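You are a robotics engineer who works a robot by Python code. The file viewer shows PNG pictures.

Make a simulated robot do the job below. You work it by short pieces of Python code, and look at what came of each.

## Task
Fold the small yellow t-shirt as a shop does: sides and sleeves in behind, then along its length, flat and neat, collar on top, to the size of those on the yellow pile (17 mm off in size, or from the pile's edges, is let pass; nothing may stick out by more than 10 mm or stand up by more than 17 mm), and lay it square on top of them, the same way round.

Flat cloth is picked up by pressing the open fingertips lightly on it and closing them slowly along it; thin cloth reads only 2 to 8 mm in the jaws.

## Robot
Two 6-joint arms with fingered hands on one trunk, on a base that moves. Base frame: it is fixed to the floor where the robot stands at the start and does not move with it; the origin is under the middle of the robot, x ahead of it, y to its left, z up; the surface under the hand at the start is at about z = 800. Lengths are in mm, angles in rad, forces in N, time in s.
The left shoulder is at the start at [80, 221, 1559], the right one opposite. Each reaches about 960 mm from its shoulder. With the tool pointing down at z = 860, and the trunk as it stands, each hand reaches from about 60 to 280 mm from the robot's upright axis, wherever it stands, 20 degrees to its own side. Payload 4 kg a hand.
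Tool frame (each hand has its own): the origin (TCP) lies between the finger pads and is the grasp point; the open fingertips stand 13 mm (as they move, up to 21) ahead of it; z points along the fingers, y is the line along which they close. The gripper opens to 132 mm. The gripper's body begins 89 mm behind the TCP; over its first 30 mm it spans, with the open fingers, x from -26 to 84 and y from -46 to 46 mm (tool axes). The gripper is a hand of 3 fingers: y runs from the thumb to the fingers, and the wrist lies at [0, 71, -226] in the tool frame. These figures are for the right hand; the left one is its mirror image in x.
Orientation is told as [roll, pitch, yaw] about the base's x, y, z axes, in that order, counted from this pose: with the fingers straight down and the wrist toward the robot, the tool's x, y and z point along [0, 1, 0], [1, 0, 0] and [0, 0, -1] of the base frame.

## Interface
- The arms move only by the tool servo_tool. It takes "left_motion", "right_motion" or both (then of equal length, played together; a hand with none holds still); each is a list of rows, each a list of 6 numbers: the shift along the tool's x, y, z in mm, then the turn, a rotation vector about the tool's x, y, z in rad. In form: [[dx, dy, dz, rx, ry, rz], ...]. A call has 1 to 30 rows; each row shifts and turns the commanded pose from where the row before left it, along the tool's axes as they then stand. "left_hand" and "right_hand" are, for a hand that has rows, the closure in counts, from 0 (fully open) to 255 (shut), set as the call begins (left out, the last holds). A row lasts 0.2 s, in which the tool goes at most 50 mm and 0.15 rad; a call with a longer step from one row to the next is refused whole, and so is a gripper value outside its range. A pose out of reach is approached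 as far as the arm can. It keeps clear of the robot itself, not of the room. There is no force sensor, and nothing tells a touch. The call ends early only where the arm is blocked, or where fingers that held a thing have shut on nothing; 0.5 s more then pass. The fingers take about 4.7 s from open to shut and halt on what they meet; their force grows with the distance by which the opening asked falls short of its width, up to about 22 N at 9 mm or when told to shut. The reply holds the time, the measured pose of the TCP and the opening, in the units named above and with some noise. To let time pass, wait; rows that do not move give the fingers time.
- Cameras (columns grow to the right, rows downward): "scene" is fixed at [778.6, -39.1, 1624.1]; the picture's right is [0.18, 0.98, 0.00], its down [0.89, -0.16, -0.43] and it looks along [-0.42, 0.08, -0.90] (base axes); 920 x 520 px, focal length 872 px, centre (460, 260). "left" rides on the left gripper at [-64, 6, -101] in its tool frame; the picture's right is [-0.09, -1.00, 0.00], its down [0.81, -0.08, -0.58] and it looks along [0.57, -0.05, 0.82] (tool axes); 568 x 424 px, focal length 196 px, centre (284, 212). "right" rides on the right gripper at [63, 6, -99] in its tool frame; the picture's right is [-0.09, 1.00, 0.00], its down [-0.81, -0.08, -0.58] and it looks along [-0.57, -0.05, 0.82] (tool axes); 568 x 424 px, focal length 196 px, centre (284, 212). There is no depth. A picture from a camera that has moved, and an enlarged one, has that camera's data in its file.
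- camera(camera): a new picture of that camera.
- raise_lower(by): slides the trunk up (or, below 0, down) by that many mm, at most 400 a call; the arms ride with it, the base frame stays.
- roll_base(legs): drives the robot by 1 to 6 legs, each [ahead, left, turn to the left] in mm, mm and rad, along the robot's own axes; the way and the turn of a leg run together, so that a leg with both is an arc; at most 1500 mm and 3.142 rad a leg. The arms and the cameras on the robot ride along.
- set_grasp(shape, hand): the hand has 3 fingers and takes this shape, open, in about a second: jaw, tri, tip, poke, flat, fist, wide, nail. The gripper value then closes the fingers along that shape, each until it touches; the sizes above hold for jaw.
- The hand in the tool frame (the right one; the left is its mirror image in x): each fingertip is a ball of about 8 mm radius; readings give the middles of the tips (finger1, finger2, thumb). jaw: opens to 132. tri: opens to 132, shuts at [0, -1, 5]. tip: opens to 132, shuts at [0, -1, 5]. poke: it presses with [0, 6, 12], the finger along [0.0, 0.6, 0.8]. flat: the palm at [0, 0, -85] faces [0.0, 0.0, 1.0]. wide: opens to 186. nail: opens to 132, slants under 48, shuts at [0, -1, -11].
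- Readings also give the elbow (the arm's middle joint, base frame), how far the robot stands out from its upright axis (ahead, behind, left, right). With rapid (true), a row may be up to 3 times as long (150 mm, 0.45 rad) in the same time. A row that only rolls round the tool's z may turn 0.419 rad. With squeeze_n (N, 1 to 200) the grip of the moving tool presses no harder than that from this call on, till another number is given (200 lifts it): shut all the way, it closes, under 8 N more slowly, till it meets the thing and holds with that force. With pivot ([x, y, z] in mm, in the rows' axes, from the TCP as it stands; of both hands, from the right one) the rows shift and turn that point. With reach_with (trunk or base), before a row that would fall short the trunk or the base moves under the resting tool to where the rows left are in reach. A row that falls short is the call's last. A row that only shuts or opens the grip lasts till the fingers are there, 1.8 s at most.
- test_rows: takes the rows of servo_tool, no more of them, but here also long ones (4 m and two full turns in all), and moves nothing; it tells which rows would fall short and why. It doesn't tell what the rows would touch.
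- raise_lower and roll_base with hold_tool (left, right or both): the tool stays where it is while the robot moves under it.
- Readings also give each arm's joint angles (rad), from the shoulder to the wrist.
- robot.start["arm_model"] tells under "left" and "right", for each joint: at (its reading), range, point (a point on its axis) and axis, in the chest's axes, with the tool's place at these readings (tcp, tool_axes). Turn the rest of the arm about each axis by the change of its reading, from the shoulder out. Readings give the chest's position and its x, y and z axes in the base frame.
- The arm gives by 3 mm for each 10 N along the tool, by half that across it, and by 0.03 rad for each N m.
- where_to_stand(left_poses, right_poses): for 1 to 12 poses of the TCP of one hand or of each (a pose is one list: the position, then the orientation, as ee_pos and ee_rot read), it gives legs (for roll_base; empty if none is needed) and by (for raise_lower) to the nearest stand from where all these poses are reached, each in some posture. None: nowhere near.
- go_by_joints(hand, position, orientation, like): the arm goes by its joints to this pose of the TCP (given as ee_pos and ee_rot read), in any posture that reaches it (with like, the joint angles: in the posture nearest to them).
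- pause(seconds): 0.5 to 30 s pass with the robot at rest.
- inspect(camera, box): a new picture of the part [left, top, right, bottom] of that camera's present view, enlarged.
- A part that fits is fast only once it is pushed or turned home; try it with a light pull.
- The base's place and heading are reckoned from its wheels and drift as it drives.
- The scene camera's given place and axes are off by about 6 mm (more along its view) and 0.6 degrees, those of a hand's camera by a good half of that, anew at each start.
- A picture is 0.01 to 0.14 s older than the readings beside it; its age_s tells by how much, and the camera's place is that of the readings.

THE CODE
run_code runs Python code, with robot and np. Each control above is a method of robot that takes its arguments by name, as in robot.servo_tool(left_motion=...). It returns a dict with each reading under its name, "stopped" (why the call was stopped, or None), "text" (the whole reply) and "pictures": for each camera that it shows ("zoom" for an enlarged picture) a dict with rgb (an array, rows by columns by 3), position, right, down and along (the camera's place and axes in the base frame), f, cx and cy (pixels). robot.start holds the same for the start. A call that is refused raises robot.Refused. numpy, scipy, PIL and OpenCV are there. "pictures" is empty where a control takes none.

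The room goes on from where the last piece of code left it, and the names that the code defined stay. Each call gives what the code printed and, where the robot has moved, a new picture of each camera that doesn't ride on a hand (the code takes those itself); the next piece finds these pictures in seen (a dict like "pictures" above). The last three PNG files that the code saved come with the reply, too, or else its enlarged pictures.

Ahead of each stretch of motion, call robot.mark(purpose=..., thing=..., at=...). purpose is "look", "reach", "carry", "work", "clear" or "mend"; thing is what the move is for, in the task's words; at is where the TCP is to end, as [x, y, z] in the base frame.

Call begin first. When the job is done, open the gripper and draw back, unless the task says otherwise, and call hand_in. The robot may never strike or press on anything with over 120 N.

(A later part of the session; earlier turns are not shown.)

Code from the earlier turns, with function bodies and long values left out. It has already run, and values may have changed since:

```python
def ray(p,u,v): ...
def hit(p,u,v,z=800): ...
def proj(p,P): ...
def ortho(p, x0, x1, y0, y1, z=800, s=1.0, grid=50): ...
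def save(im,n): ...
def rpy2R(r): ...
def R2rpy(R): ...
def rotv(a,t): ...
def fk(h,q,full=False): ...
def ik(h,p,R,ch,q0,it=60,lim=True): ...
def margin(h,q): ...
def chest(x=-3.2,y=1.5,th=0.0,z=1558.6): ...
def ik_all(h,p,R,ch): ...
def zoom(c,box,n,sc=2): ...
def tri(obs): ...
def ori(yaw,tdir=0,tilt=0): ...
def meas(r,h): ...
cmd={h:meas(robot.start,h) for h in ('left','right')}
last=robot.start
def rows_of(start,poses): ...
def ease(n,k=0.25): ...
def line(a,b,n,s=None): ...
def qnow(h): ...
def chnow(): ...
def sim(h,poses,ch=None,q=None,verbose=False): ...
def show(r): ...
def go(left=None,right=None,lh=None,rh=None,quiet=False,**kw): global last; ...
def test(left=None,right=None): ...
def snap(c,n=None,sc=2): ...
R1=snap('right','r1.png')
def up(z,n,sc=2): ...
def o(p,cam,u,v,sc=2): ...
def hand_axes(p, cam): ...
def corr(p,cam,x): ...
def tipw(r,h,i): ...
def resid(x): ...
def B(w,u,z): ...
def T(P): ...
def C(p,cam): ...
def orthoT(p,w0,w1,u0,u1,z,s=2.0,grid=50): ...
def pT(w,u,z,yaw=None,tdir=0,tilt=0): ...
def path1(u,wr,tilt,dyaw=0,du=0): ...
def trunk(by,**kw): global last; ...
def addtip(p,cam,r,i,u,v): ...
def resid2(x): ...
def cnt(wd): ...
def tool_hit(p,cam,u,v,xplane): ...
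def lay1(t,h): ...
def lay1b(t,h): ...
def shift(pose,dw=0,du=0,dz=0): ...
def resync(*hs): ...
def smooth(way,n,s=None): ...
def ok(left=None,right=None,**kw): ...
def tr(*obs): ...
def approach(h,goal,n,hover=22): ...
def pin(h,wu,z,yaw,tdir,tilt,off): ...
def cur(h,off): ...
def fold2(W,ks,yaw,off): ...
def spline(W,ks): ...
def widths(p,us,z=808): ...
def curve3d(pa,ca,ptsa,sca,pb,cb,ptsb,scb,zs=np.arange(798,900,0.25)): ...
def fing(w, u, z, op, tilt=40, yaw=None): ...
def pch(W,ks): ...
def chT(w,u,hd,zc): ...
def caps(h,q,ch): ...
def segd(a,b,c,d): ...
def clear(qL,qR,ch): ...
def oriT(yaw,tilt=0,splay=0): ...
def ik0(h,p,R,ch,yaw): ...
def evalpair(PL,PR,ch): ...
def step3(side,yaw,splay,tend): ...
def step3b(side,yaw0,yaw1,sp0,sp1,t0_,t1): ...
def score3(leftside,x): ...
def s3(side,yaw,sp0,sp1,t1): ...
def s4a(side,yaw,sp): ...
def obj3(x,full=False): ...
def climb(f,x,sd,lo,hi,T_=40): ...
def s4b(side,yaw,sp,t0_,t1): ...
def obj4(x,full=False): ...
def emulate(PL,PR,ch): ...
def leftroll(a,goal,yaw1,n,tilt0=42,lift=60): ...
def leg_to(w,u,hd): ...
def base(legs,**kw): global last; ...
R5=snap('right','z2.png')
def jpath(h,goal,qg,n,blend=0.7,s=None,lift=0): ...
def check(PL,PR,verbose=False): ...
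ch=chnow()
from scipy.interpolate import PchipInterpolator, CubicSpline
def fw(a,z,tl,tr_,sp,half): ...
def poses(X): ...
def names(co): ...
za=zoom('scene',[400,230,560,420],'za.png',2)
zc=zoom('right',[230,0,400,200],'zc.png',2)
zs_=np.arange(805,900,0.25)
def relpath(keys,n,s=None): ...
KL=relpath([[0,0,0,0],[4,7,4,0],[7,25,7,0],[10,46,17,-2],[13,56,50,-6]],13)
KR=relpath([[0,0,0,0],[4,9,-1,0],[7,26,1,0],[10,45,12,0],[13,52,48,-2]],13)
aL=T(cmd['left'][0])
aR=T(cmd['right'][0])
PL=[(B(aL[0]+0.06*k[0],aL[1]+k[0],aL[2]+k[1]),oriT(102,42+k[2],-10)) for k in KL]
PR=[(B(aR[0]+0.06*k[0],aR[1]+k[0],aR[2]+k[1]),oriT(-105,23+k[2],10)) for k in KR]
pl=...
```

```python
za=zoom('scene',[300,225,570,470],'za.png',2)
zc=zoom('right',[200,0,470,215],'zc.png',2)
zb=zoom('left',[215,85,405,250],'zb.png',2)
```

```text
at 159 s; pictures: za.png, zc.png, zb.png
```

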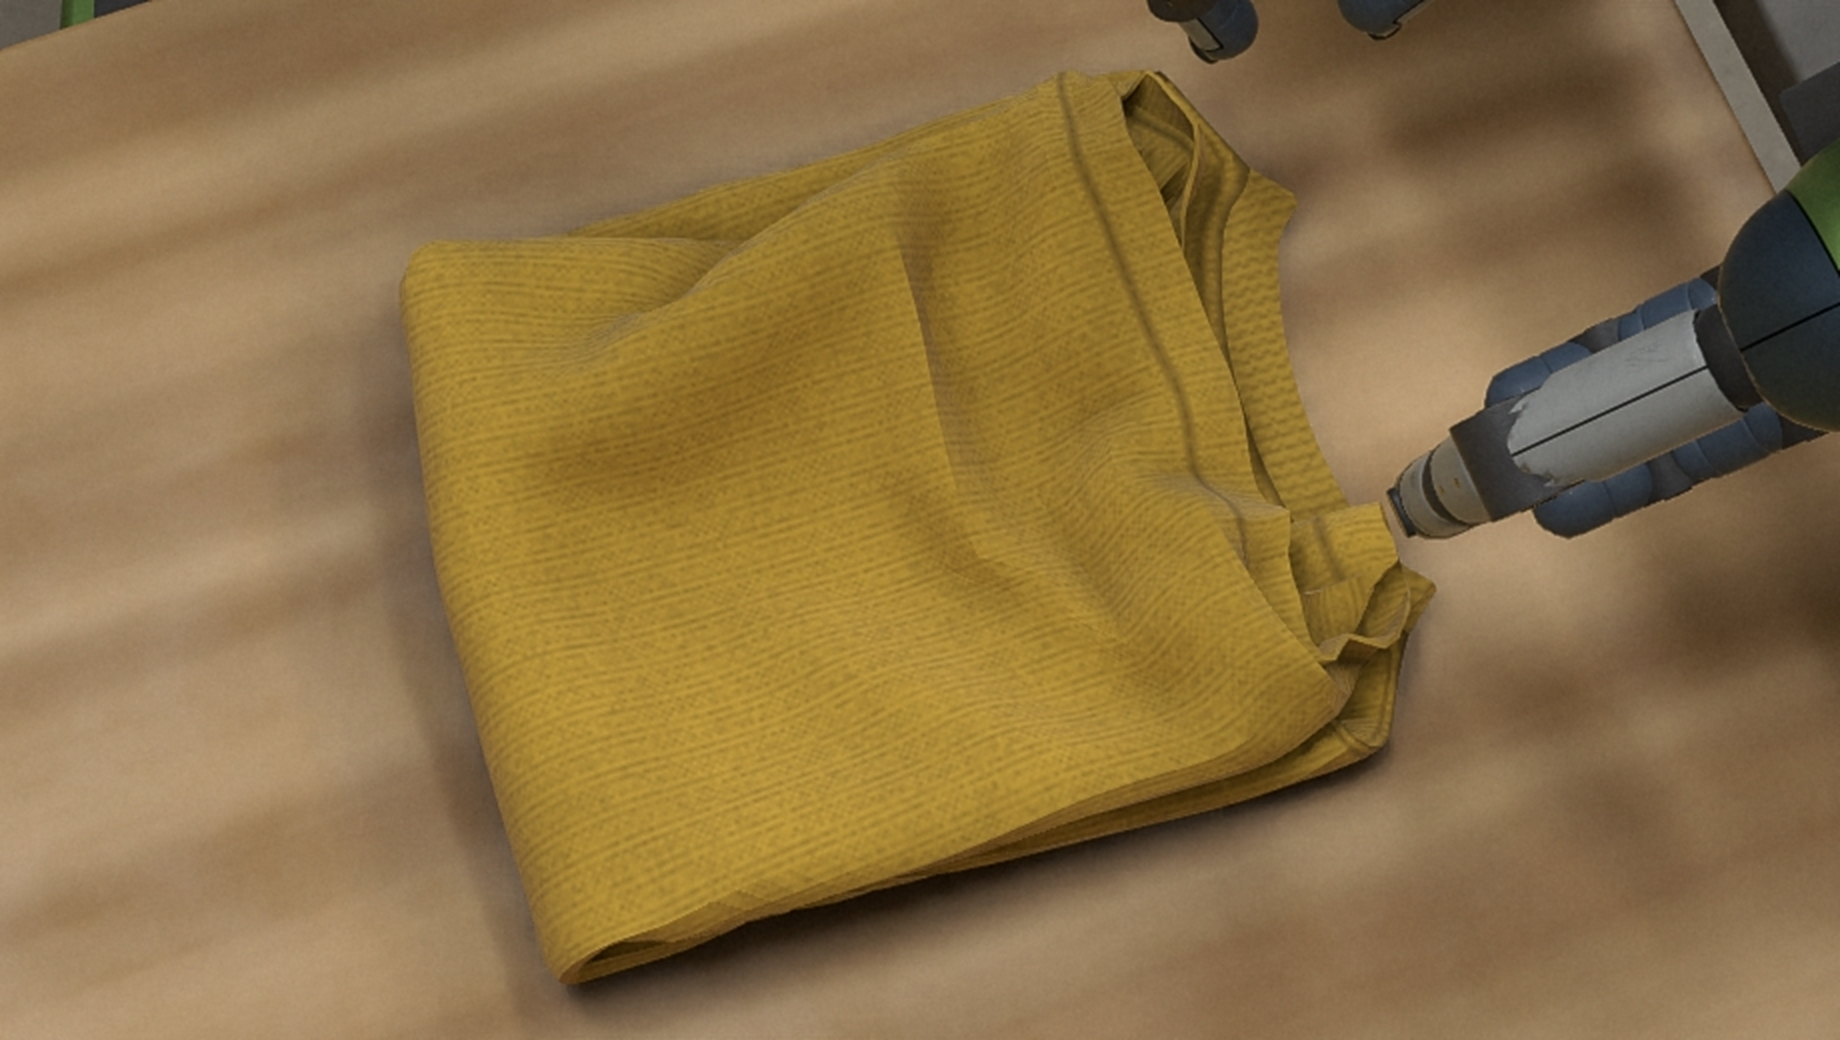

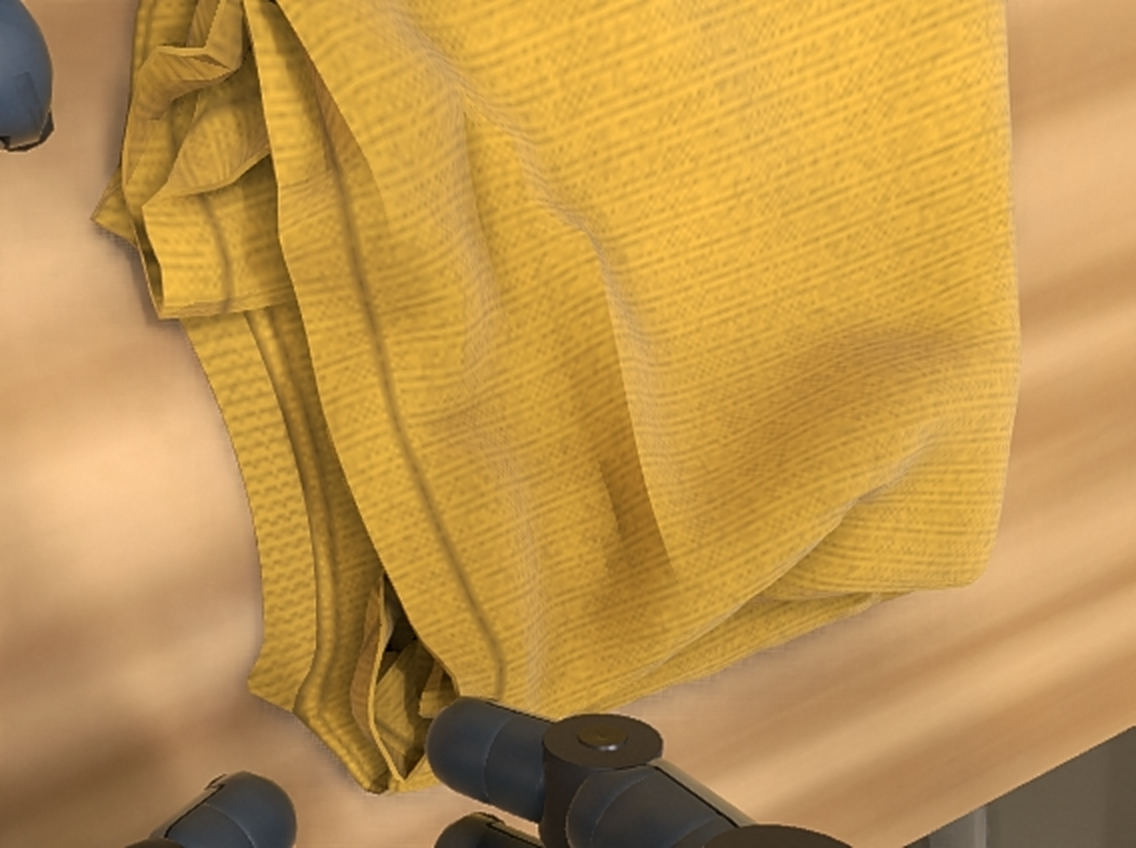

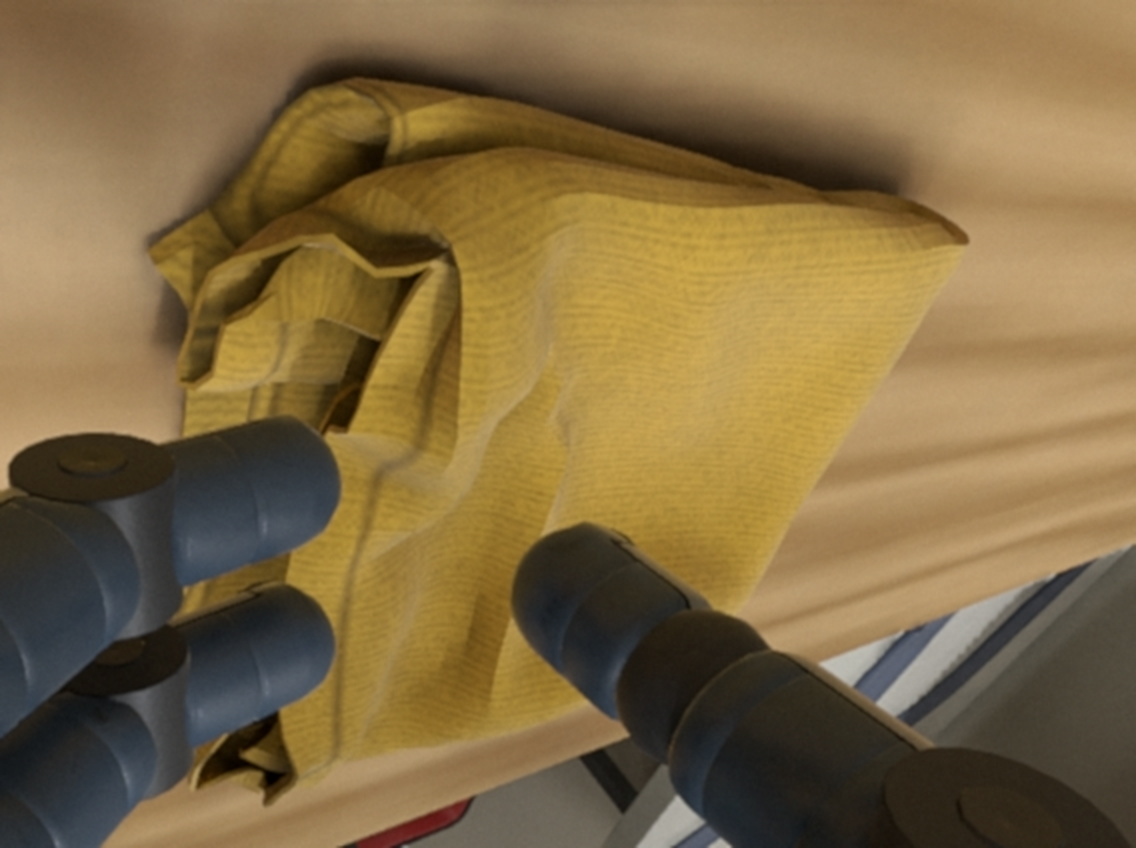

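```python
import cv2
from scipy.ndimage import gaussian_filter, median_filter
def ortho_raw(q_,w0,w1,u0,u1,zz,s_):
    ws=np.arange(w1,w0,-1/s_); us=np.arange(u1,u0,-1/s_)
    UU,WW=np.meshgrid(us,ws)
    Pp=np.zeros(UU.shape+(3,)); 
    o_=B(0,0,0); e1=B(1,0,0)-o_; e2=B(0,1,0)-o_
    Pp=o_+WW[...,None]*e1+UU[...,None]*e2; Pp[...,2]=zz
    dd=Pp-np.array(q_['position'])
    al=dd@np.array(q_['along'])
    x_=q_['cx']+q_['f']*(dd@np.array(q_['right']))/al-0.5; y_=q_['cy']+q_['f']*(dd@np.array(q_['down']))/al-0.5
    g_=q_['rgb'].astype(np.float32)[...,:2].mean(2)
    return cv2.remap(g_,x_.astype(np.float32),y_.astype(np.float32),cv2.INTER_CUBIC,borderValue=0)
def hmap(qa,qb,box,zs,s_=2,sg=7):
    sc_=[]
    for zz in zs:
        A_=ortho_raw(qa,*box,zz,s_); B_=ortho_raw(qb,*box,zz,s_)
        A_=gaussian_filter(A_,0.8)-gaussian_filter(A_,3); B_=gaussian_filter(B_,0.8)-gaussian_filter(B_,3)
        A_=np.clip(A_,-6,6);B_=np.clip(B_,-6,6)
        sc_.append(gaussian_filter(A_*B_,sg)/np.sqrt(gaussian_filter(A_*A_,sg)*gaussian_filter(B_*B_,sg)+1e-3))
    sc_=np.array(sc_); sc_=gaussian_filter(sc_,(1,0,0))
    return median_filter(zs[sc_.argmax(0)],9),sc_.max(0)
def showh(H,Q,box,s_,lo,hi,fn,step=20):
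    im_=cv2.applyColorMap(np.clip((H-lo)/(hi-lo)*255,0,255).astype(np.uint8),cv2.COLORMAP_TURBO)[...,::-1].copy()
    im_[Q<0.3]=60
    im_=cv2.resize(im_,None,fx=4/s_,fy=4/s_,interpolation=cv2.INTER_NEAREST)
    for w_ in range(int(box[0]//step*step+step),int(box[1]),step):
        cv2.putText(im_,str(w_),(2,int((box[1]-w_)*4)),0,0.45,(255,255,255),1)
        for u_ in range(int(box[2]//step*step+step),int(box[3]),step):
            i_,j_=int((box[1]-w_)*s_),int((box[3]-u_)*s_)
            if Q[i_,j_]>0.3: cv2.putText(im_,'%d'%round(H[i_,j_]-800),(int((box[3]-u_)*4)-8,int((box[1]-w_)*4)+5),0,0.5,(0,0,0),1)
    for u_ in range(int(box[2]//step*step+step),int(box[3]),step): cv2.putText(im_,str(u_),(int((box[3]-u_)*4)-12,12),0,0.45,(255,255,255),1)
    save(im_,fn)
box=(-225,-5,165,425)
H,Q=hmap(C(za,'scene'),C(zc,'right'),box,np.arange(796,856,0.5))
showh(H,Q,box,2,800,850,'h.png')
```

```text
at 159 s; pictures: h.png
```

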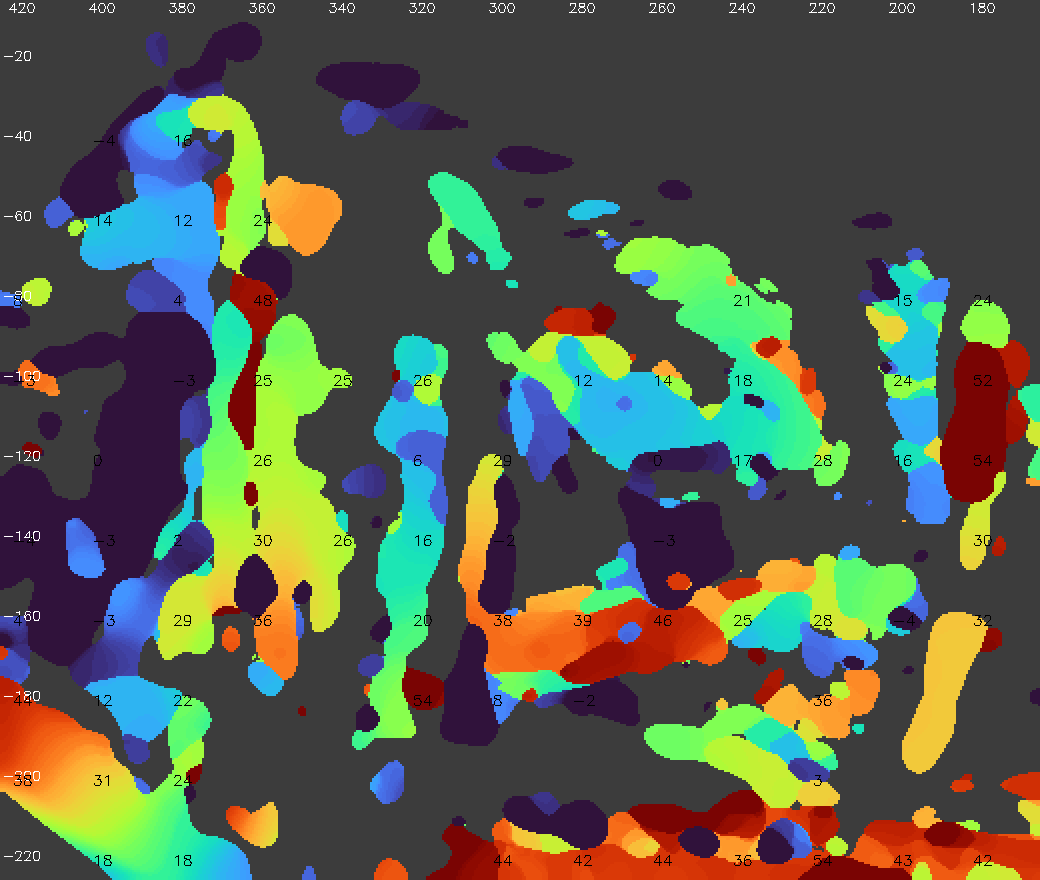

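```python
def Ch(p_,cam,off=(0,0)):
    q_=dict(C(p_,cam)); q_['position']=np.array(q_['position'])-(B(off[0],off[1],0)-B(0,0,0)); return q_
# the same points in the scene and in the hand pictures (2x pixel)
pts={'tip near':((1296,199),(248,690),803),'tip far':((1436,590),(91,217),803),'collar seam near':((1250,170),(297,712),803)}
for k_,(a_,b_,zz) in pts.items():
    A_=T(hit(C(za,'scene'),a_[0]/2,a_[1]/2,zz)); B_=T(hit(C(zc,'right'),b_[0]/2,b_[1]/2,zz))
    print(k_,np.round(A_,1),np.round(B_-A_,1))
A_=T(hit(C(za,'scene'),1436/2,590/2,803)); print('left',np.round(T(hit(C(zb,'left'),150/2,248/2,803))-A_,1))
```

```text
tip near [-153.4  407.3  803. ] [-2.9  1.9  0. ]
tip far [-49.2 398.7 803. ] [-3.1  1.2  0. ]
collar seam near [-164.7  399.8  803. ] [-2.2 -0.4  0. ]
left [-0.8  1.7  0. ]
at 159 s; pictures: none, as the robot has not moved
```

```python
best=[]
for ou in (-2,-1,0,1,2,3):
    H,Q=hmap(C(za,'scene'),Ch(zc,'right',(-2.8,ou)),(-200,-80,200,380),np.arange(800,856,1.0),2,5)
    best.append((ou,float(Q.mean())))
print(best)
ou=max(best,key=lambda t:t[1])[0]
H,Q=hmap(C(za,'scene'),Ch(zc,'right',(-2.8,ou)),box,np.arange(798,860,0.5),2,6)
showh(H,Q,box,2,800,855,'h.png',10*2)
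```

```text
[(-2, 0.3283642530441284), (-1, 0.3310422897338867), (0, 0.3290361762046814), (1, 0.32791703939437866), (2, 0.33653417229652405), (3, 0.35055917501449585)]
at 159 s; pictures: h.png
```

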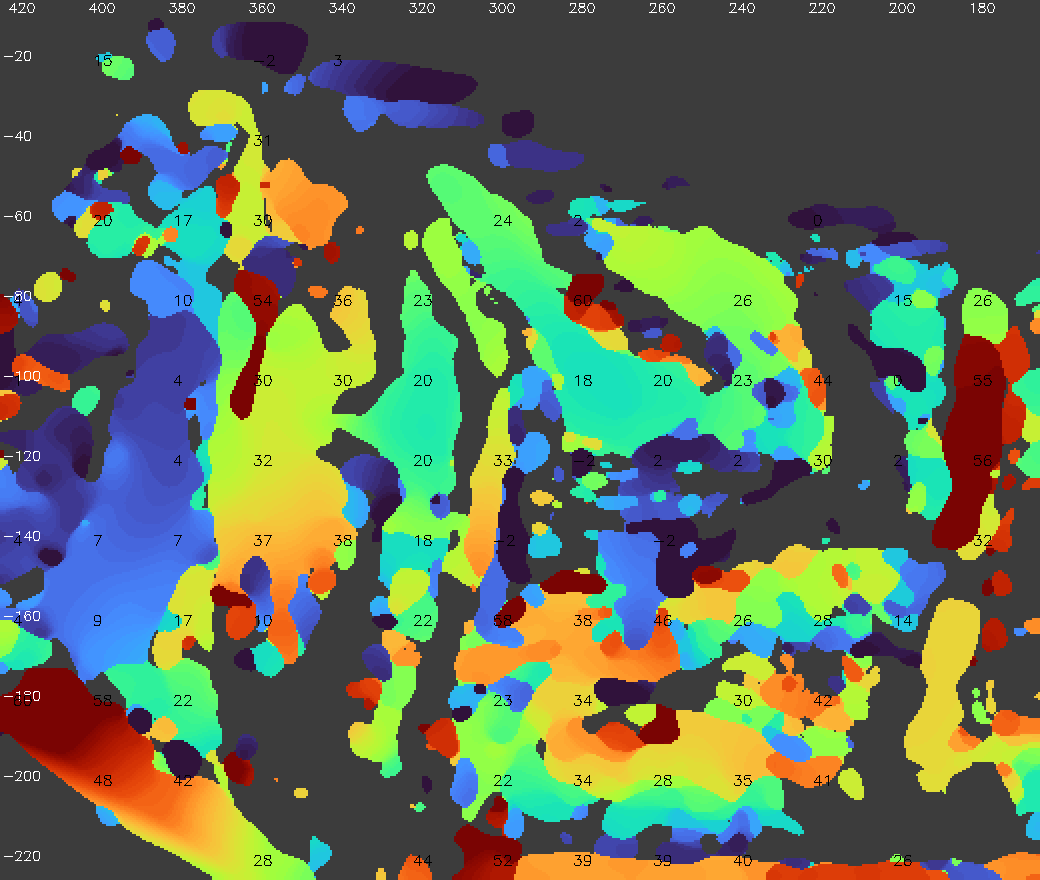

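```python
ch0=chnow()
print(ch0)
for zc_ in (1413,1443,1380,1340):
  for tl in (-6,-14):
    for yl,yr,sp in ((102,-105,9),(96,-100,6),(102,-110,5),(94,-95,8)):
        PLt=[(B(-54,203,zz),oriT(yl,tl,-sp)) for zz in (818,900,1000,1080)]
        PRt=[(B(-180,217,zz),oriT(yr,tl,sp)) for zz in (818,900,1000,1080)]
        print(zc_,tl,yl,yr,sp,evalpair(PLt,PRt,chT(-588,332,-17.9,zc_)))
```

```text
(array([   8.09,  -40.1 , 1409.4 ]), array([[ 0.99,  0.13,  0.  ],
       [-0.13,  0.99,  0.  ],
       [ 0.  ,  0.  ,  1.  ]]))
1413 -6 102 -105 9 (np.float64(26.73575458959239), np.float64(0.0649229421609343), [27, 27, 27, 27])
1413 -6 96 -100 6 (np.float64(14.345022091900866), np.float64(0.05356479453625007), [14, 14, 14, 14])
1413 -6 102 -110 5 (np.float64(15.66220877586209), np.float64(0.08650135302875661), [16, 16, 16, 16])
1413 -6 94 -95 8 (np.float64(19.906429824357694), np.float64(0.034697151187434105), [20, 20, 20, 20])
1413 -14 102 -105 9 (np.float64(27.637359497779826), np.float64(-0.003975052998108186), [28, 28, 28, 28])
1413 -14 96 -100 6 (np.float64(15.439909253891443), np.float64(-0.01677849541237375), [15, 15, 15, 15])
1413 -14 102 -110 5 (np.float64(16.786954217791212), np.float64(0.015585462671945383), [17, 17, 17, 17])
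1413 -14 94 -95 8 None
1443 -6 102 -105 9 (np.float64(26.7357915075099), np.float64(0.12901115056370815), [27, 27, 27, 27])
1443 -6 96 -100 6 (np.float64(14.345068476883796), np.float64(0.11702692595981823), [14, 14, 14, 14])
1443 -6 102 -110 5 (np.float64(15.662245319522512), np.float64(0.15348086976620134), [16, 16, 16, 16])
1443 -6 94 -95 8 (np.float64(19.906402437419196), np.float64(0.0959203785546352), [20, 20, 20, 20])
1443 -14 102 -105 9 (np.float64(27.637180273531442), np.float64(0.061739549302469277), [28, 28, 28, 28])
1443 -14 96 -100 6 (np.float64(15.43857082548027), np.float64(0.04851824538181626), [15, 15, 15, 15])
1443 -14 102 -110 5 (np.float64(16.78616465714441), np.float64(0.0836378372560862), [17, 17, 17, 17])
1443 -14 94 -95 8 (np.float64(20.857037223626037), np.float64(0.029124234946862337), [21, 21, 21, 21])
1380 -6 102 -105 9 (np.float64(26.735172040277476), np.float64(-0.0026448677085153527), [27, 27, 27, 27])
1380 -6 96 -100 6 (np.float64(14.344791683060897), np.float64(-0.013295991049000033), [14, 14, 14, 14])
1380 -6 102 -110 5 (np.float64(15.661887377350332), np.float64(0.015625199532707468), [16, 16, 16, 16])
1380 -6 94 -95 8 None
1380 -14 102 -105 9 None
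1380 -14 96 -100 6 None
1380 -14 102 -110 5 None
1380 -14 94 -95 8 None
1340 -6 102 -105 9 None
1340 -6 96 -100 6 None
1340 -6 102 -110 5 None
1340 -6 94 -95 8 None
1340 -14 102 -105 9 None
1340 -14 96 -100 6 None
1340 -14 102 -110 5 None
1340 -14 94 -95 8 None
at 159 s; pictures: none, as the robot has not moved
```

```python
from scipy.spatial.transform import Rotation as Rot
print(last['left_fingertips'],last['right_fingertips'])
def pair(wc,uc,zz,psi,tl,tr_,yl=100,yr=-112,sl=8,sr=8,half=63,dz=0):
    Rz=Rot.from_euler('z',psi,degrees=True).as_matrix(); c_,s_=np.cos(np.radians(psi)),np.sin(np.radians(psi))
    return ((B(wc+half*c_,uc+half*s_,zz+dz),Rz@oriT(yl,tl,-sl)),(B(wc-half*c_,uc-half*s_,zz-dz),Rz@oriT(yr,tr_,sr)))
def unz(L): return [a for a,b in L],[b for a,b in L]
import time
t0=time.time()
res=[]
for zc_ in (1272,1320,1370):
  for (bw,bu) in ((-562,246),(-562,205)):
    for hd in (-45,-51,-58):
      for t0l,t0r in ((52,45),(40,35)):
        L=[pair(70,-435,1075,0,t0l,t0r),pair(70,-320,1000,0,(t0l+42)/2,(t0r+40)/2),pair(70,-205,882,0,42,40),pair(70,-160,890,0,42,40)]
        e_=evalpair(*unz(L),chT(bw,bu,hd,zc_))
        if e_: res.append((zc_,bw,bu,hd,t0l,round(e_[0]),round(e_[1],2)))
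for r_ in res: print(r_)
print(time.time()-t0)
print(robot.start['arm_model']['left'])
```

```text
[[-12.1, 19.4, 5.1], [12.5, 18.9, 4.5], [-0.2, -19.3, 3.9]] [[12.3, 19.2, 4.8], [-12.5, 19.4, 4.8], [0.2, -19.3, 3.6]]
(1272, -562, 205, -51, 52, 30, np.float64(0.38))
(1320, -562, 205, -51, 52, 30, np.float64(0.47))
2.237332344055176
{'at': [0.00314, 0.67492, 0.0, 0.6531, 0.00332, -2.02266, -0.00035], 'range': [[-1.8675, 1.8675], [-1.15192, 2.16421], [0.0, 0.0], [0.03491, 2.56563], [-2.86234, 2.86234], [-2.00713, 2.00713], [-3.00197, 3.00197]], 'point': [[74.1, 220.9, 104.0], [74.4, 220.9, 0.4], [145.0, 221.1, -87.2], [339.3, 221.7, -267.7], [436.6, 222.0, -330.5], [662.6, 222.7, -385.6], [618.0, 222.4, -439.6]], 'axis': [[-0.0036, 0.0, 1.0], [0.0032, -1.0, 0.0], [0.0, 0.0, 0.0], [0.0032, -1.0, 0.0], [-0.9715, -0.0031, 0.2369], [0.004, -1.0, 0.0033], [0.6373, 0.0051, 0.7706]], 'slides': [False, False, False, False, False, False, False], 'tcp': [593.5, 221.7, -611.7], 'tool_axes': [[-0.0037, 1.0, -0.0036], [1.0, 0.0037, 0.0071], [0.0071, -0.0036, -1.0]]}
at 159 s; pictures: none, as the robot has not moved
```

```python
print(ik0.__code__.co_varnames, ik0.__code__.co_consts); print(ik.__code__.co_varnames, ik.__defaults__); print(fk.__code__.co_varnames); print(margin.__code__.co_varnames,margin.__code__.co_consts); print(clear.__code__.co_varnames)
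def one(h_,pose,ch):
    q_=ik0(h_,pose[0],pose[1],ch) if ik0.__code__.co_argcount>=4 else ik0(h_,pose,ch)
    return q_
pp=pair(70,-420,1070,0,52,45)
print(one('left',pp[0],chT(-562,225,-51,1300)))
print(one('right',pp[1],chT(-562,225,-51,1300)))
```

```text
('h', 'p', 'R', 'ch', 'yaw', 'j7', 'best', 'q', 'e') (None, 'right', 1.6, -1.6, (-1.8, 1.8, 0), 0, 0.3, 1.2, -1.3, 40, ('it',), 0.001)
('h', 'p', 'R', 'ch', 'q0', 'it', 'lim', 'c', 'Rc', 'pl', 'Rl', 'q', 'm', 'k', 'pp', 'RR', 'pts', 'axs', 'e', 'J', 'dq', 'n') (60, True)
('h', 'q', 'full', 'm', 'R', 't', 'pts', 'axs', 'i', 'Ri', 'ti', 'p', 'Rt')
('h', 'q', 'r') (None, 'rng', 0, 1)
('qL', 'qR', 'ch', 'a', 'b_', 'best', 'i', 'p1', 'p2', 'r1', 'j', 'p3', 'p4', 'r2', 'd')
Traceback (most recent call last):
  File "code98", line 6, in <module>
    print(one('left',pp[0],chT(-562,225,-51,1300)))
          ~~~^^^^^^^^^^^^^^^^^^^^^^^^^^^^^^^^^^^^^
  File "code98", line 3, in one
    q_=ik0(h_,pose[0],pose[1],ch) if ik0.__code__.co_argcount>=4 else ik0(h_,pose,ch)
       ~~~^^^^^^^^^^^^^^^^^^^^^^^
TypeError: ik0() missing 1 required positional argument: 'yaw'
at 159 s; pictures: none, as the robot has not moved
```

```python
def one(h_,pose,ch): return ik0(h_,pose[0],pose[1],ch,0)
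print(one('left',pp[0],chT(-562,225,-51,1300)))
print(one('right',pp[1],chT(-562,225,-51,1300)))
print(ik('left',cmd['left'][0],cmd['left'][1],chnow(),qnow('left')))
print([np.round(x) if hasattr(x,'shape') else x for x in fk('left',qnow('left'),True)])
```

```text
[ 0.1   1.12  0.51  1.54 -0.78  1.86]
[-0.41  1.29  0.51  0.08 -1.45  1.29]
(array([ 0.49,  0.14,  1.52,  1.32, -1.76,  1.89]), np.float64(3.06493173929791e-05))
[array([ 493.,  236., -514.]), array([[-1., -0.,  0.],
       [-0.,  1., -1.],
       [ 0., -1., -1.]]), array([[  74.,  221.,  104.],
       [  74.,  221.,    0.],
       [ 153.,  262., -366.],
       [ 253.,  314., -394.],
       [ 458.,  422., -373.],
       [ 478.,  358., -391.]]), array([[-0.,  0.,  1.],
       [ 0., -1.,  0.],
       [ 0., -1.,  0.],
       [-1., -0., -0.],
       [ 0., -0.,  1.],
       [-0.,  1.,  0.]])]
at 159 s; pictures: none, as the robot has not moved
```

```python
def evalq(L,ch):
    out=[];qL=qR=None
    for a_,b_ in L:
        if qL is None:
            qL=one('left',a_,ch); qR=one('right',b_,ch)
            if qL is None or qR is None: return None
        else:
            qL,e1=ik('left',a_[0],a_[1],ch,qL); qR,e2=ik('right',b_[0],b_[1],ch,qR)
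            if max(e1,e2)>0.002: return None
        out.append((qL.copy(),qR.copy()))
    return out
def elbow(h_,q_,ch):
    pts_=fk(h_,q_,True)[2]; return T(ch[0]+ch[1]@pts_[2])
t0=time.time()
for zc_ in (1250,1300,1350,1413):
  for (bw,bu) in ((-562,246),(-562,225),(-562,205)):
    for hd in (-47,-51,-55):
        L=[pair(70,-420,1070,0,52,45,yr=-114),pair(70,-320,1000,0,47,42,yr=-114),pair(70,-205,882,0,42,40,yr=-114),pair(70,-165,890,0,42,40,yr=-114)]
        ch=chT(bw,bu,hd,zc_); o_=evalq(L,ch)
        if o_: print(zc_,bw,bu,hd,'elbowL',[round(a[2],2) for a,b in o_],'elbowR',[round(b[2],2) for a,b in o_],'mg',round(min(min(margin('left',a),margin('right',b)) for a,b in o_),2),'cl',round(min(clear(a,b,ch) for a,b in o_)),'ez',round(min(min(elbow('left',a,ch)[2],elbow('right',b,ch)[2]) for a,b in o_)))
print(time.time()-t0)
```

```text
Traceback (most recent call last):
  File "code100", line 20, in <module>
    if o_: print(zc_,bw,bu,hd,'elbowL',[round(a[2],2) for a,b in o_],'elbowR',[round(b[2],2) for a,b in o_],'mg',round(min(min(margin('left',a),margin('right',b)) for a,b in o_),2),'cl',round(min(clear(a,b,ch) for a,b in o_)),'ez',round(min(min(elbow('left',a,ch)[2],elbow('right',b,ch)[2]) for a,b in o_)))
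                                                                                                                       ~~~^^^^^^^^^^^^^^^^^^^^^^^^^^^^^^^^^^^^^^^^^^^^^^^^^^^^^^^
  File "code100", line 20, in <genexpr>
    if o_: print(zc_,bw,bu,hd,'elbowL',[round(a[2],2) for a,b in o_],'elbowR',[round(b[2],2) for a,b in o_],'mg',round(min(min(margin('left',a),margin('right',b)) for a,b in o_),2),'cl',round(min(clear(a,b,ch) for a,b in o_)),'ez',round(min(min(elbow('left',a,ch)[2],elbow('right',b,ch)[2]) for a,b in o_)))
                                                                                                                           ~~~^^^^^^^^^^^^^^^^^^^^^^^^^^^^^^^^^^^^
ValueError: The truth value of an array with more than one element is ambiguous. Use a.any() or a.all()
at 159 s; pictures: none, as the robot has not moved
```

```python
print(margin('left',o_[0][0]), clear(o_[0][0],o_[0][1],ch), ch)
def mg_(h_,q_): return float(np.min(margin(h_,q_)))
def cl_(a,b,ch):
    c_=clear(a,b,ch); return float(c_[0]) if isinstance(c_,tuple) else float(c_)
def summ(L,ch):
    o_=evalq(L,ch)
    if not o_: return None
    return dict(eL=round(float(min(a[2] for a,b in o_)),2),eR=round(float(min(b[2] for a,b in o_)),2),mg=round(min(min(mg_('left',a),mg_('right',b)) for a,b in o_),2),cl=round(min(cl_(a,b,ch) for a,b in o_)),ez=round(min(min(elbow('left',a,ch)[2],elbow('right',b,ch)[2]) for a,b in o_)))
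t0=time.time()
for zc_ in (1250,1300,1350,1413):
  for (bw,bu) in ((-562,246),(-562,225),(-562,205)):
    for hd in (-47,-51,-55):
        L=[pair(70,-420,1070,0,52,45,yr=-114),pair(70,-320,1000,0,47,42,yr=-114),pair(70,-205,882,0,42,40,yr=-114),pair(70,-165,890,0,42,40,yr=-114)]
        s_=summ(L,chT(bw,bu,hd,zc_))
        if s_: print(zc_,bw,bu,hd,s_)
print(time.time()-t0)
```

```text
[1.79 0.89 0.3  1.31 1.25 1.17] (np.float64(36.270051563443346), 5, 6) (array([  52.72, -127.9 , 1246.5 ]), array([[ 0.76,  0.65,  0.  ],
       [-0.65,  0.76,  0.  ],
       [ 0.  ,  0.  ,  1.  ]]))
1250 -562 246 -51 {'eL': 0.34, 'eR': 0.29, 'mg': 0.25, 'cl': 32, 'ez': 946}
1250 -562 225 -47 {'eL': 0.34, 'eR': 0.76, 'mg': 0.31, 'cl': 32, 'ez': 948}
1250 -562 225 -51 {'eL': 0.64, 'eR': 0.55, 'mg': 0.38, 'cl': 32, 'ez': 940}
1250 -562 205 -47 {'eL': 0.63, 'eR': 0.85, 'mg': 0.29, 'cl': 32, 'ez': 942}
1250 -562 205 -51 {'eL': 0.79, 'eR': 0.68, 'mg': 0.35, 'cl': 32, 'ez': 934}
1250 -562 205 -55 {'eL': 0.92, 'eR': 0.4, 'mg': 0.36, 'cl': 32, 'ez': 928}
1300 -562 225 -51 {'eL': 0.51, 'eR': 0.55, 'mg': 0.47, 'cl': 32, 'ez': 985}
1300 -562 205 -47 {'eL': 0.5, 'eR': 0.85, 'mg': 0.39, 'cl': 32, 'ez': 987}
1300 -562 205 -51 {'eL': 0.71, 'eR': 0.68, 'mg': 0.44, 'cl': 32, 'ez': 980}
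1300 -562 205 -55 {'eL': 0.84, 'eR': 0.39, 'mg': 0.36, 'cl': 32, 'ez': 973}
1350 -562 205 -51 {'eL': 0.54, 'eR': 0.63, 'mg': 0.51, 'cl': 32, 'ez': 1029}
1.3969841003417969
at 159 s; pictures: none, as the robot has not moved
```

```python
ch1=chT(-588,332,-17.9,1300)
print('pinch',summ([pair(-117,210,862,-4,-8,-4,102,-106),pair(-117,210,818,-4,-8,-4,102,-106)],ch1))
for zz in (900,960,1020,1060):
    for psi in (-4,10,25):
        for tl in (0,15,30,42):
            for wc,uc in ((-117,200),(-80,150)):
                s_=summ([pair(wc,uc,zz,psi,tl,tl,102,-108)],ch1)
                if s_ and s_['mg']>0.08: print(zz,psi,tl,wc,uc,s_)
```

```text
pinch {'eL': 1.63, 'eR': 2.07, 'mg': 0.26, 'cl': 23, 'ez': 920}
900 -4 0 -117 200 {'eL': 1.79, 'eR': 2.23, 'mg': 0.26, 'cl': 27, 'ez': 925}
900 -4 0 -80 150 {'eL': 1.56, 'eR': 2.13, 'mg': 0.23, 'cl': 27, 'ez': 931}
900 -4 15 -117 200 {'eL': 1.84, 'eR': 2.19, 'mg': 0.17, 'cl': 27, 'ez': 929}
900 -4 15 -80 150 {'eL': 1.63, 'eR': 2.12, 'mg': 0.15, 'cl': 27, 'ez': 934}
900 -4 30 -117 200 {'eL': 1.82, 'eR': 2.11, 'mg': 0.09, 'cl': 27, 'ez': 933}
900 -4 30 -80 150 {'eL': 1.63, 'eR': 2.06, 'mg': 0.1, 'cl': 27, 'ez': 937}
900 10 0 -117 200 {'eL': 1.88, 'eR': 2.19, 'mg': 0.13, 'cl': 27, 'ez': 927}
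900 10 15 -117 200 {'eL': 1.96, 'eR': 2.21, 'mg': 0.09, 'cl': 27, 'ez': 928}
960 -4 0 -117 200 {'eL': 1.85, 'eR': 2.31, 'mg': 0.11, 'cl': 27, 'ez': 934}
960 -4 0 -80 150 {'eL': 1.63, 'eR': 2.2, 'mg': 0.09, 'cl': 27, 'ez': 942}
at 159 s; pictures: none, as the robot has not moved
```

```python
def ray(p_,cam,x_,y_):
    q_=C(p_,cam); d_=np.array(q_['along'])+(x_-q_['cx'])/q_['f']*np.array(q_['right'])+(y_-q_['cy'])/q_['f']*np.array(q_['down'])
    o_=T(np.array(q_['position'])); e_=T(np.array(q_['position'])+d_)-o_
    return np.round(o_),np.round(e_/np.linalg.norm(e_),2)
for x_,y_ in ((995,460),(850,568),(925,410),(880,660),(1045,655)): print(ray(pl,'left',x_/2,y_/2))
def mark_pts(p_,cam,Ps,fn):
    q_=C(p_,cam); im_=cv2.resize(p_['rgb'],None,fx=2,fy=2,interpolation=cv2.INTER_CUBIC).copy()
    for P_ in Ps:
        d_=B(*P_)-np.array(q_['position']); al=d_@np.array(q_['along'])
        if al>1:
            x_=q_['cx']+q_['f']*(d_@np.array(q_['right']))/al; y_=q_['cy']+q_['f']*(d_@np.array(q_['down']))/al
            if abs(x_)<3000 and abs(y_)<3000: cv2.circle(im_,(int(2*x_),int(2*y_)),4,(255,0,0),-1)
    save(im_,fn)
col=[(w_,u_,zz) for w_ in (0,200) for u_ in (-200,-450) for zz in range(850,1500,50)]
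mark_pts(pl,'left',col,'o1.png'); mark_pts(R1,'right',col,'o2.png'); mark_pts(R5,'right',col,'o3.png')
```

```text
(array([ 35., 472., 960.]), array([-0.29, -0.95,  0.1 ]))
(array([ 35., 472., 960.]), array([-0.56, -0.82,  0.12]))
(array([ 35., 472., 960.]), array([-0.29, -0.96, -0.02]))
(array([ 35., 472., 960.]), array([-0.61, -0.75,  0.26]))
(array([ 35., 472., 960.]), array([-0.43, -0.84,  0.34]))
at 159 s; pictures: o1.png, o2.png, o3.png
```

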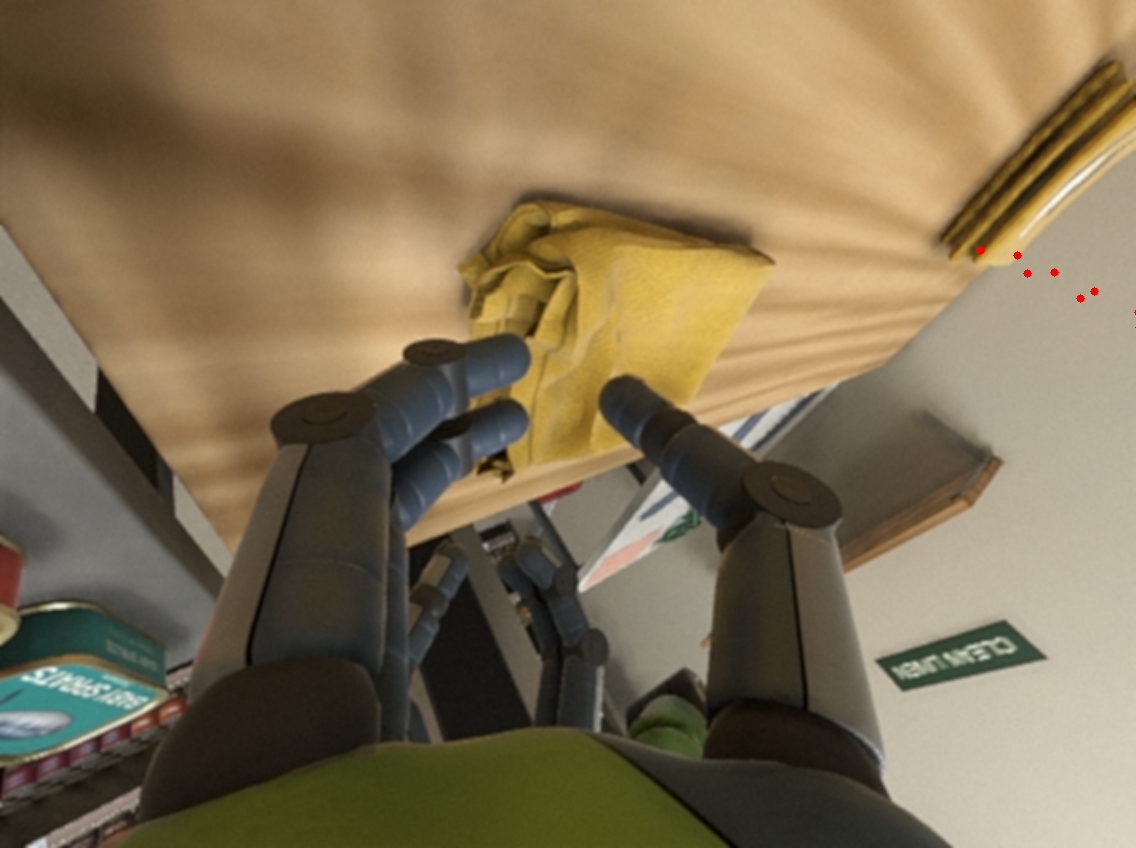

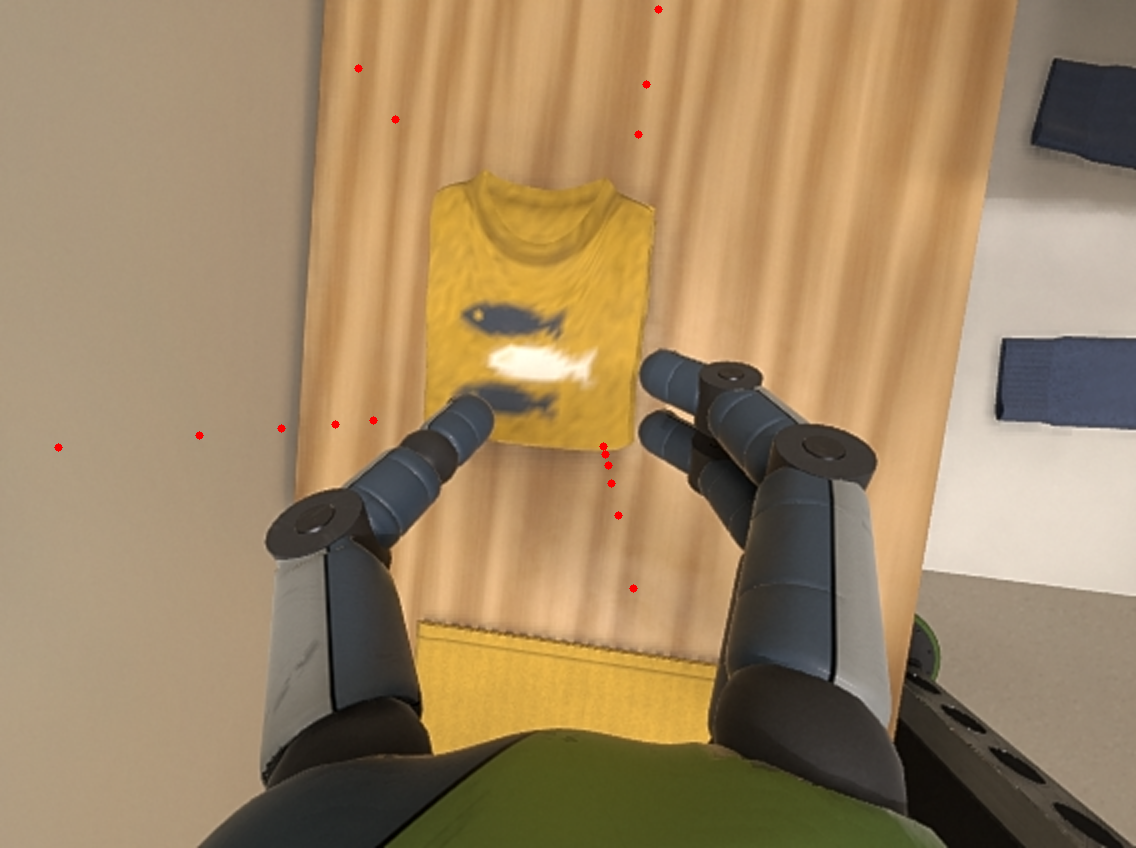

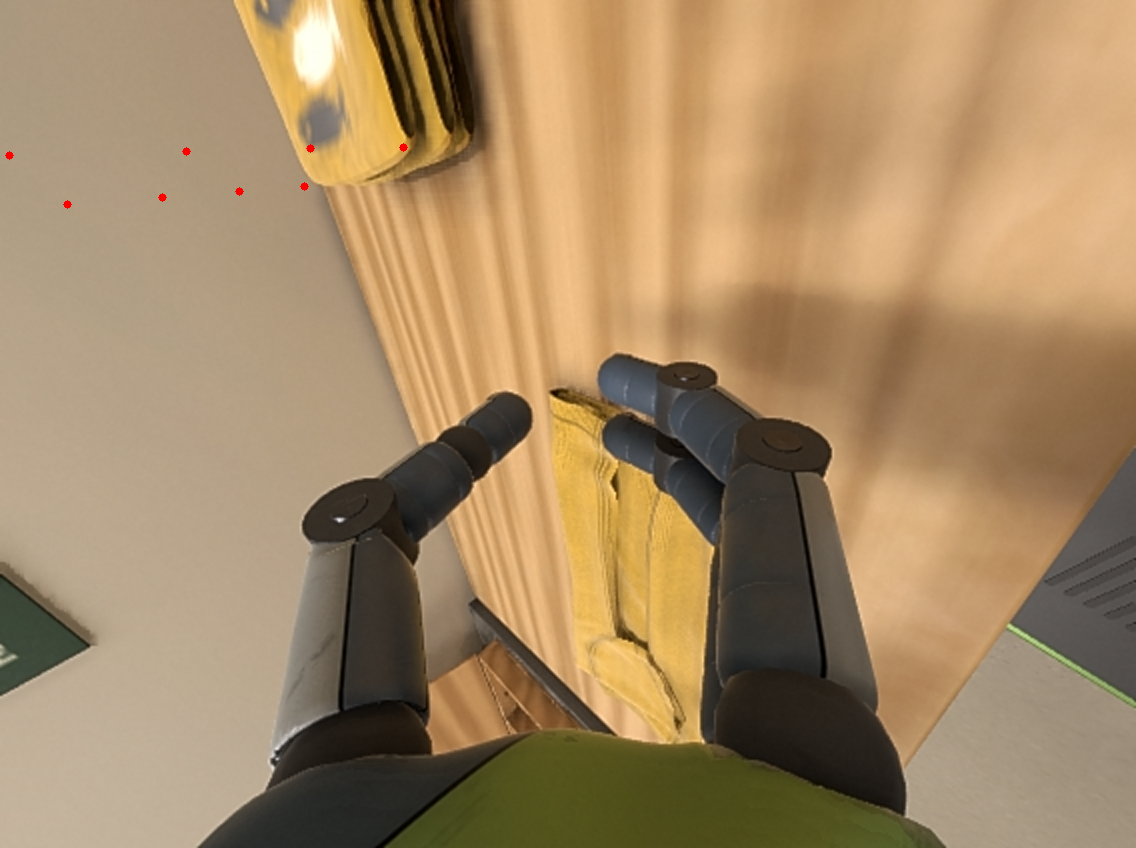

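```python
def tipsT(h_):
    Pa=np.array(last[h_+'_ee_pos']); Ra=rpy2R(last[h_+'_ee_rot'])
    return [T(Pa+Ra@np.array(t)) for t in last[h_+'_fingertips']]
def overlay(p_,cam,Ps,fn,sc=2,r_=8,off=(0,0)):
    q_=C(p_,cam); im_=cv2.resize(p_['rgb'],None,fx=sc,fy=sc,interpolation=cv2.INTER_CUBIC).copy()
    for P_ in Ps:
        d_=B(P_[0]-off[0],P_[1]-off[1],P_[2])-np.array(q_['position']); al=d_@np.array(q_['along'])
        x_=q_['cx']+q_['f']*(d_@np.array(q_['right']))/al; y_=q_['cy']+q_['f']*(d_@np.array(q_['down']))/al
        cv2.circle(im_,(int(sc*x_),int(sc*y_)),int(sc*q_['f']*r_/al),(255,0,0),1)
    save(im_,fn)
zt=zoom('scene',[470,190,620,380],'zt.png',1)
print([np.round(t,1) for t in tipsT('left')+tipsT('right')])
overlay(zt,'scene',tipsT('left')+tipsT('right'),'zt.png',2,8,(0,0))
```

```text
[array([-36.2, 417.7, 878.3]), array([-59.7, 416. , 885.4]), array([-39.6, 386.2, 903.5]), array([-159.9,  386.3,  898.2]), array([-183.6,  390.7,  892.2]), array([-161.8,  424.2,  884.5])]
at 159 s; pictures: zt.png
```

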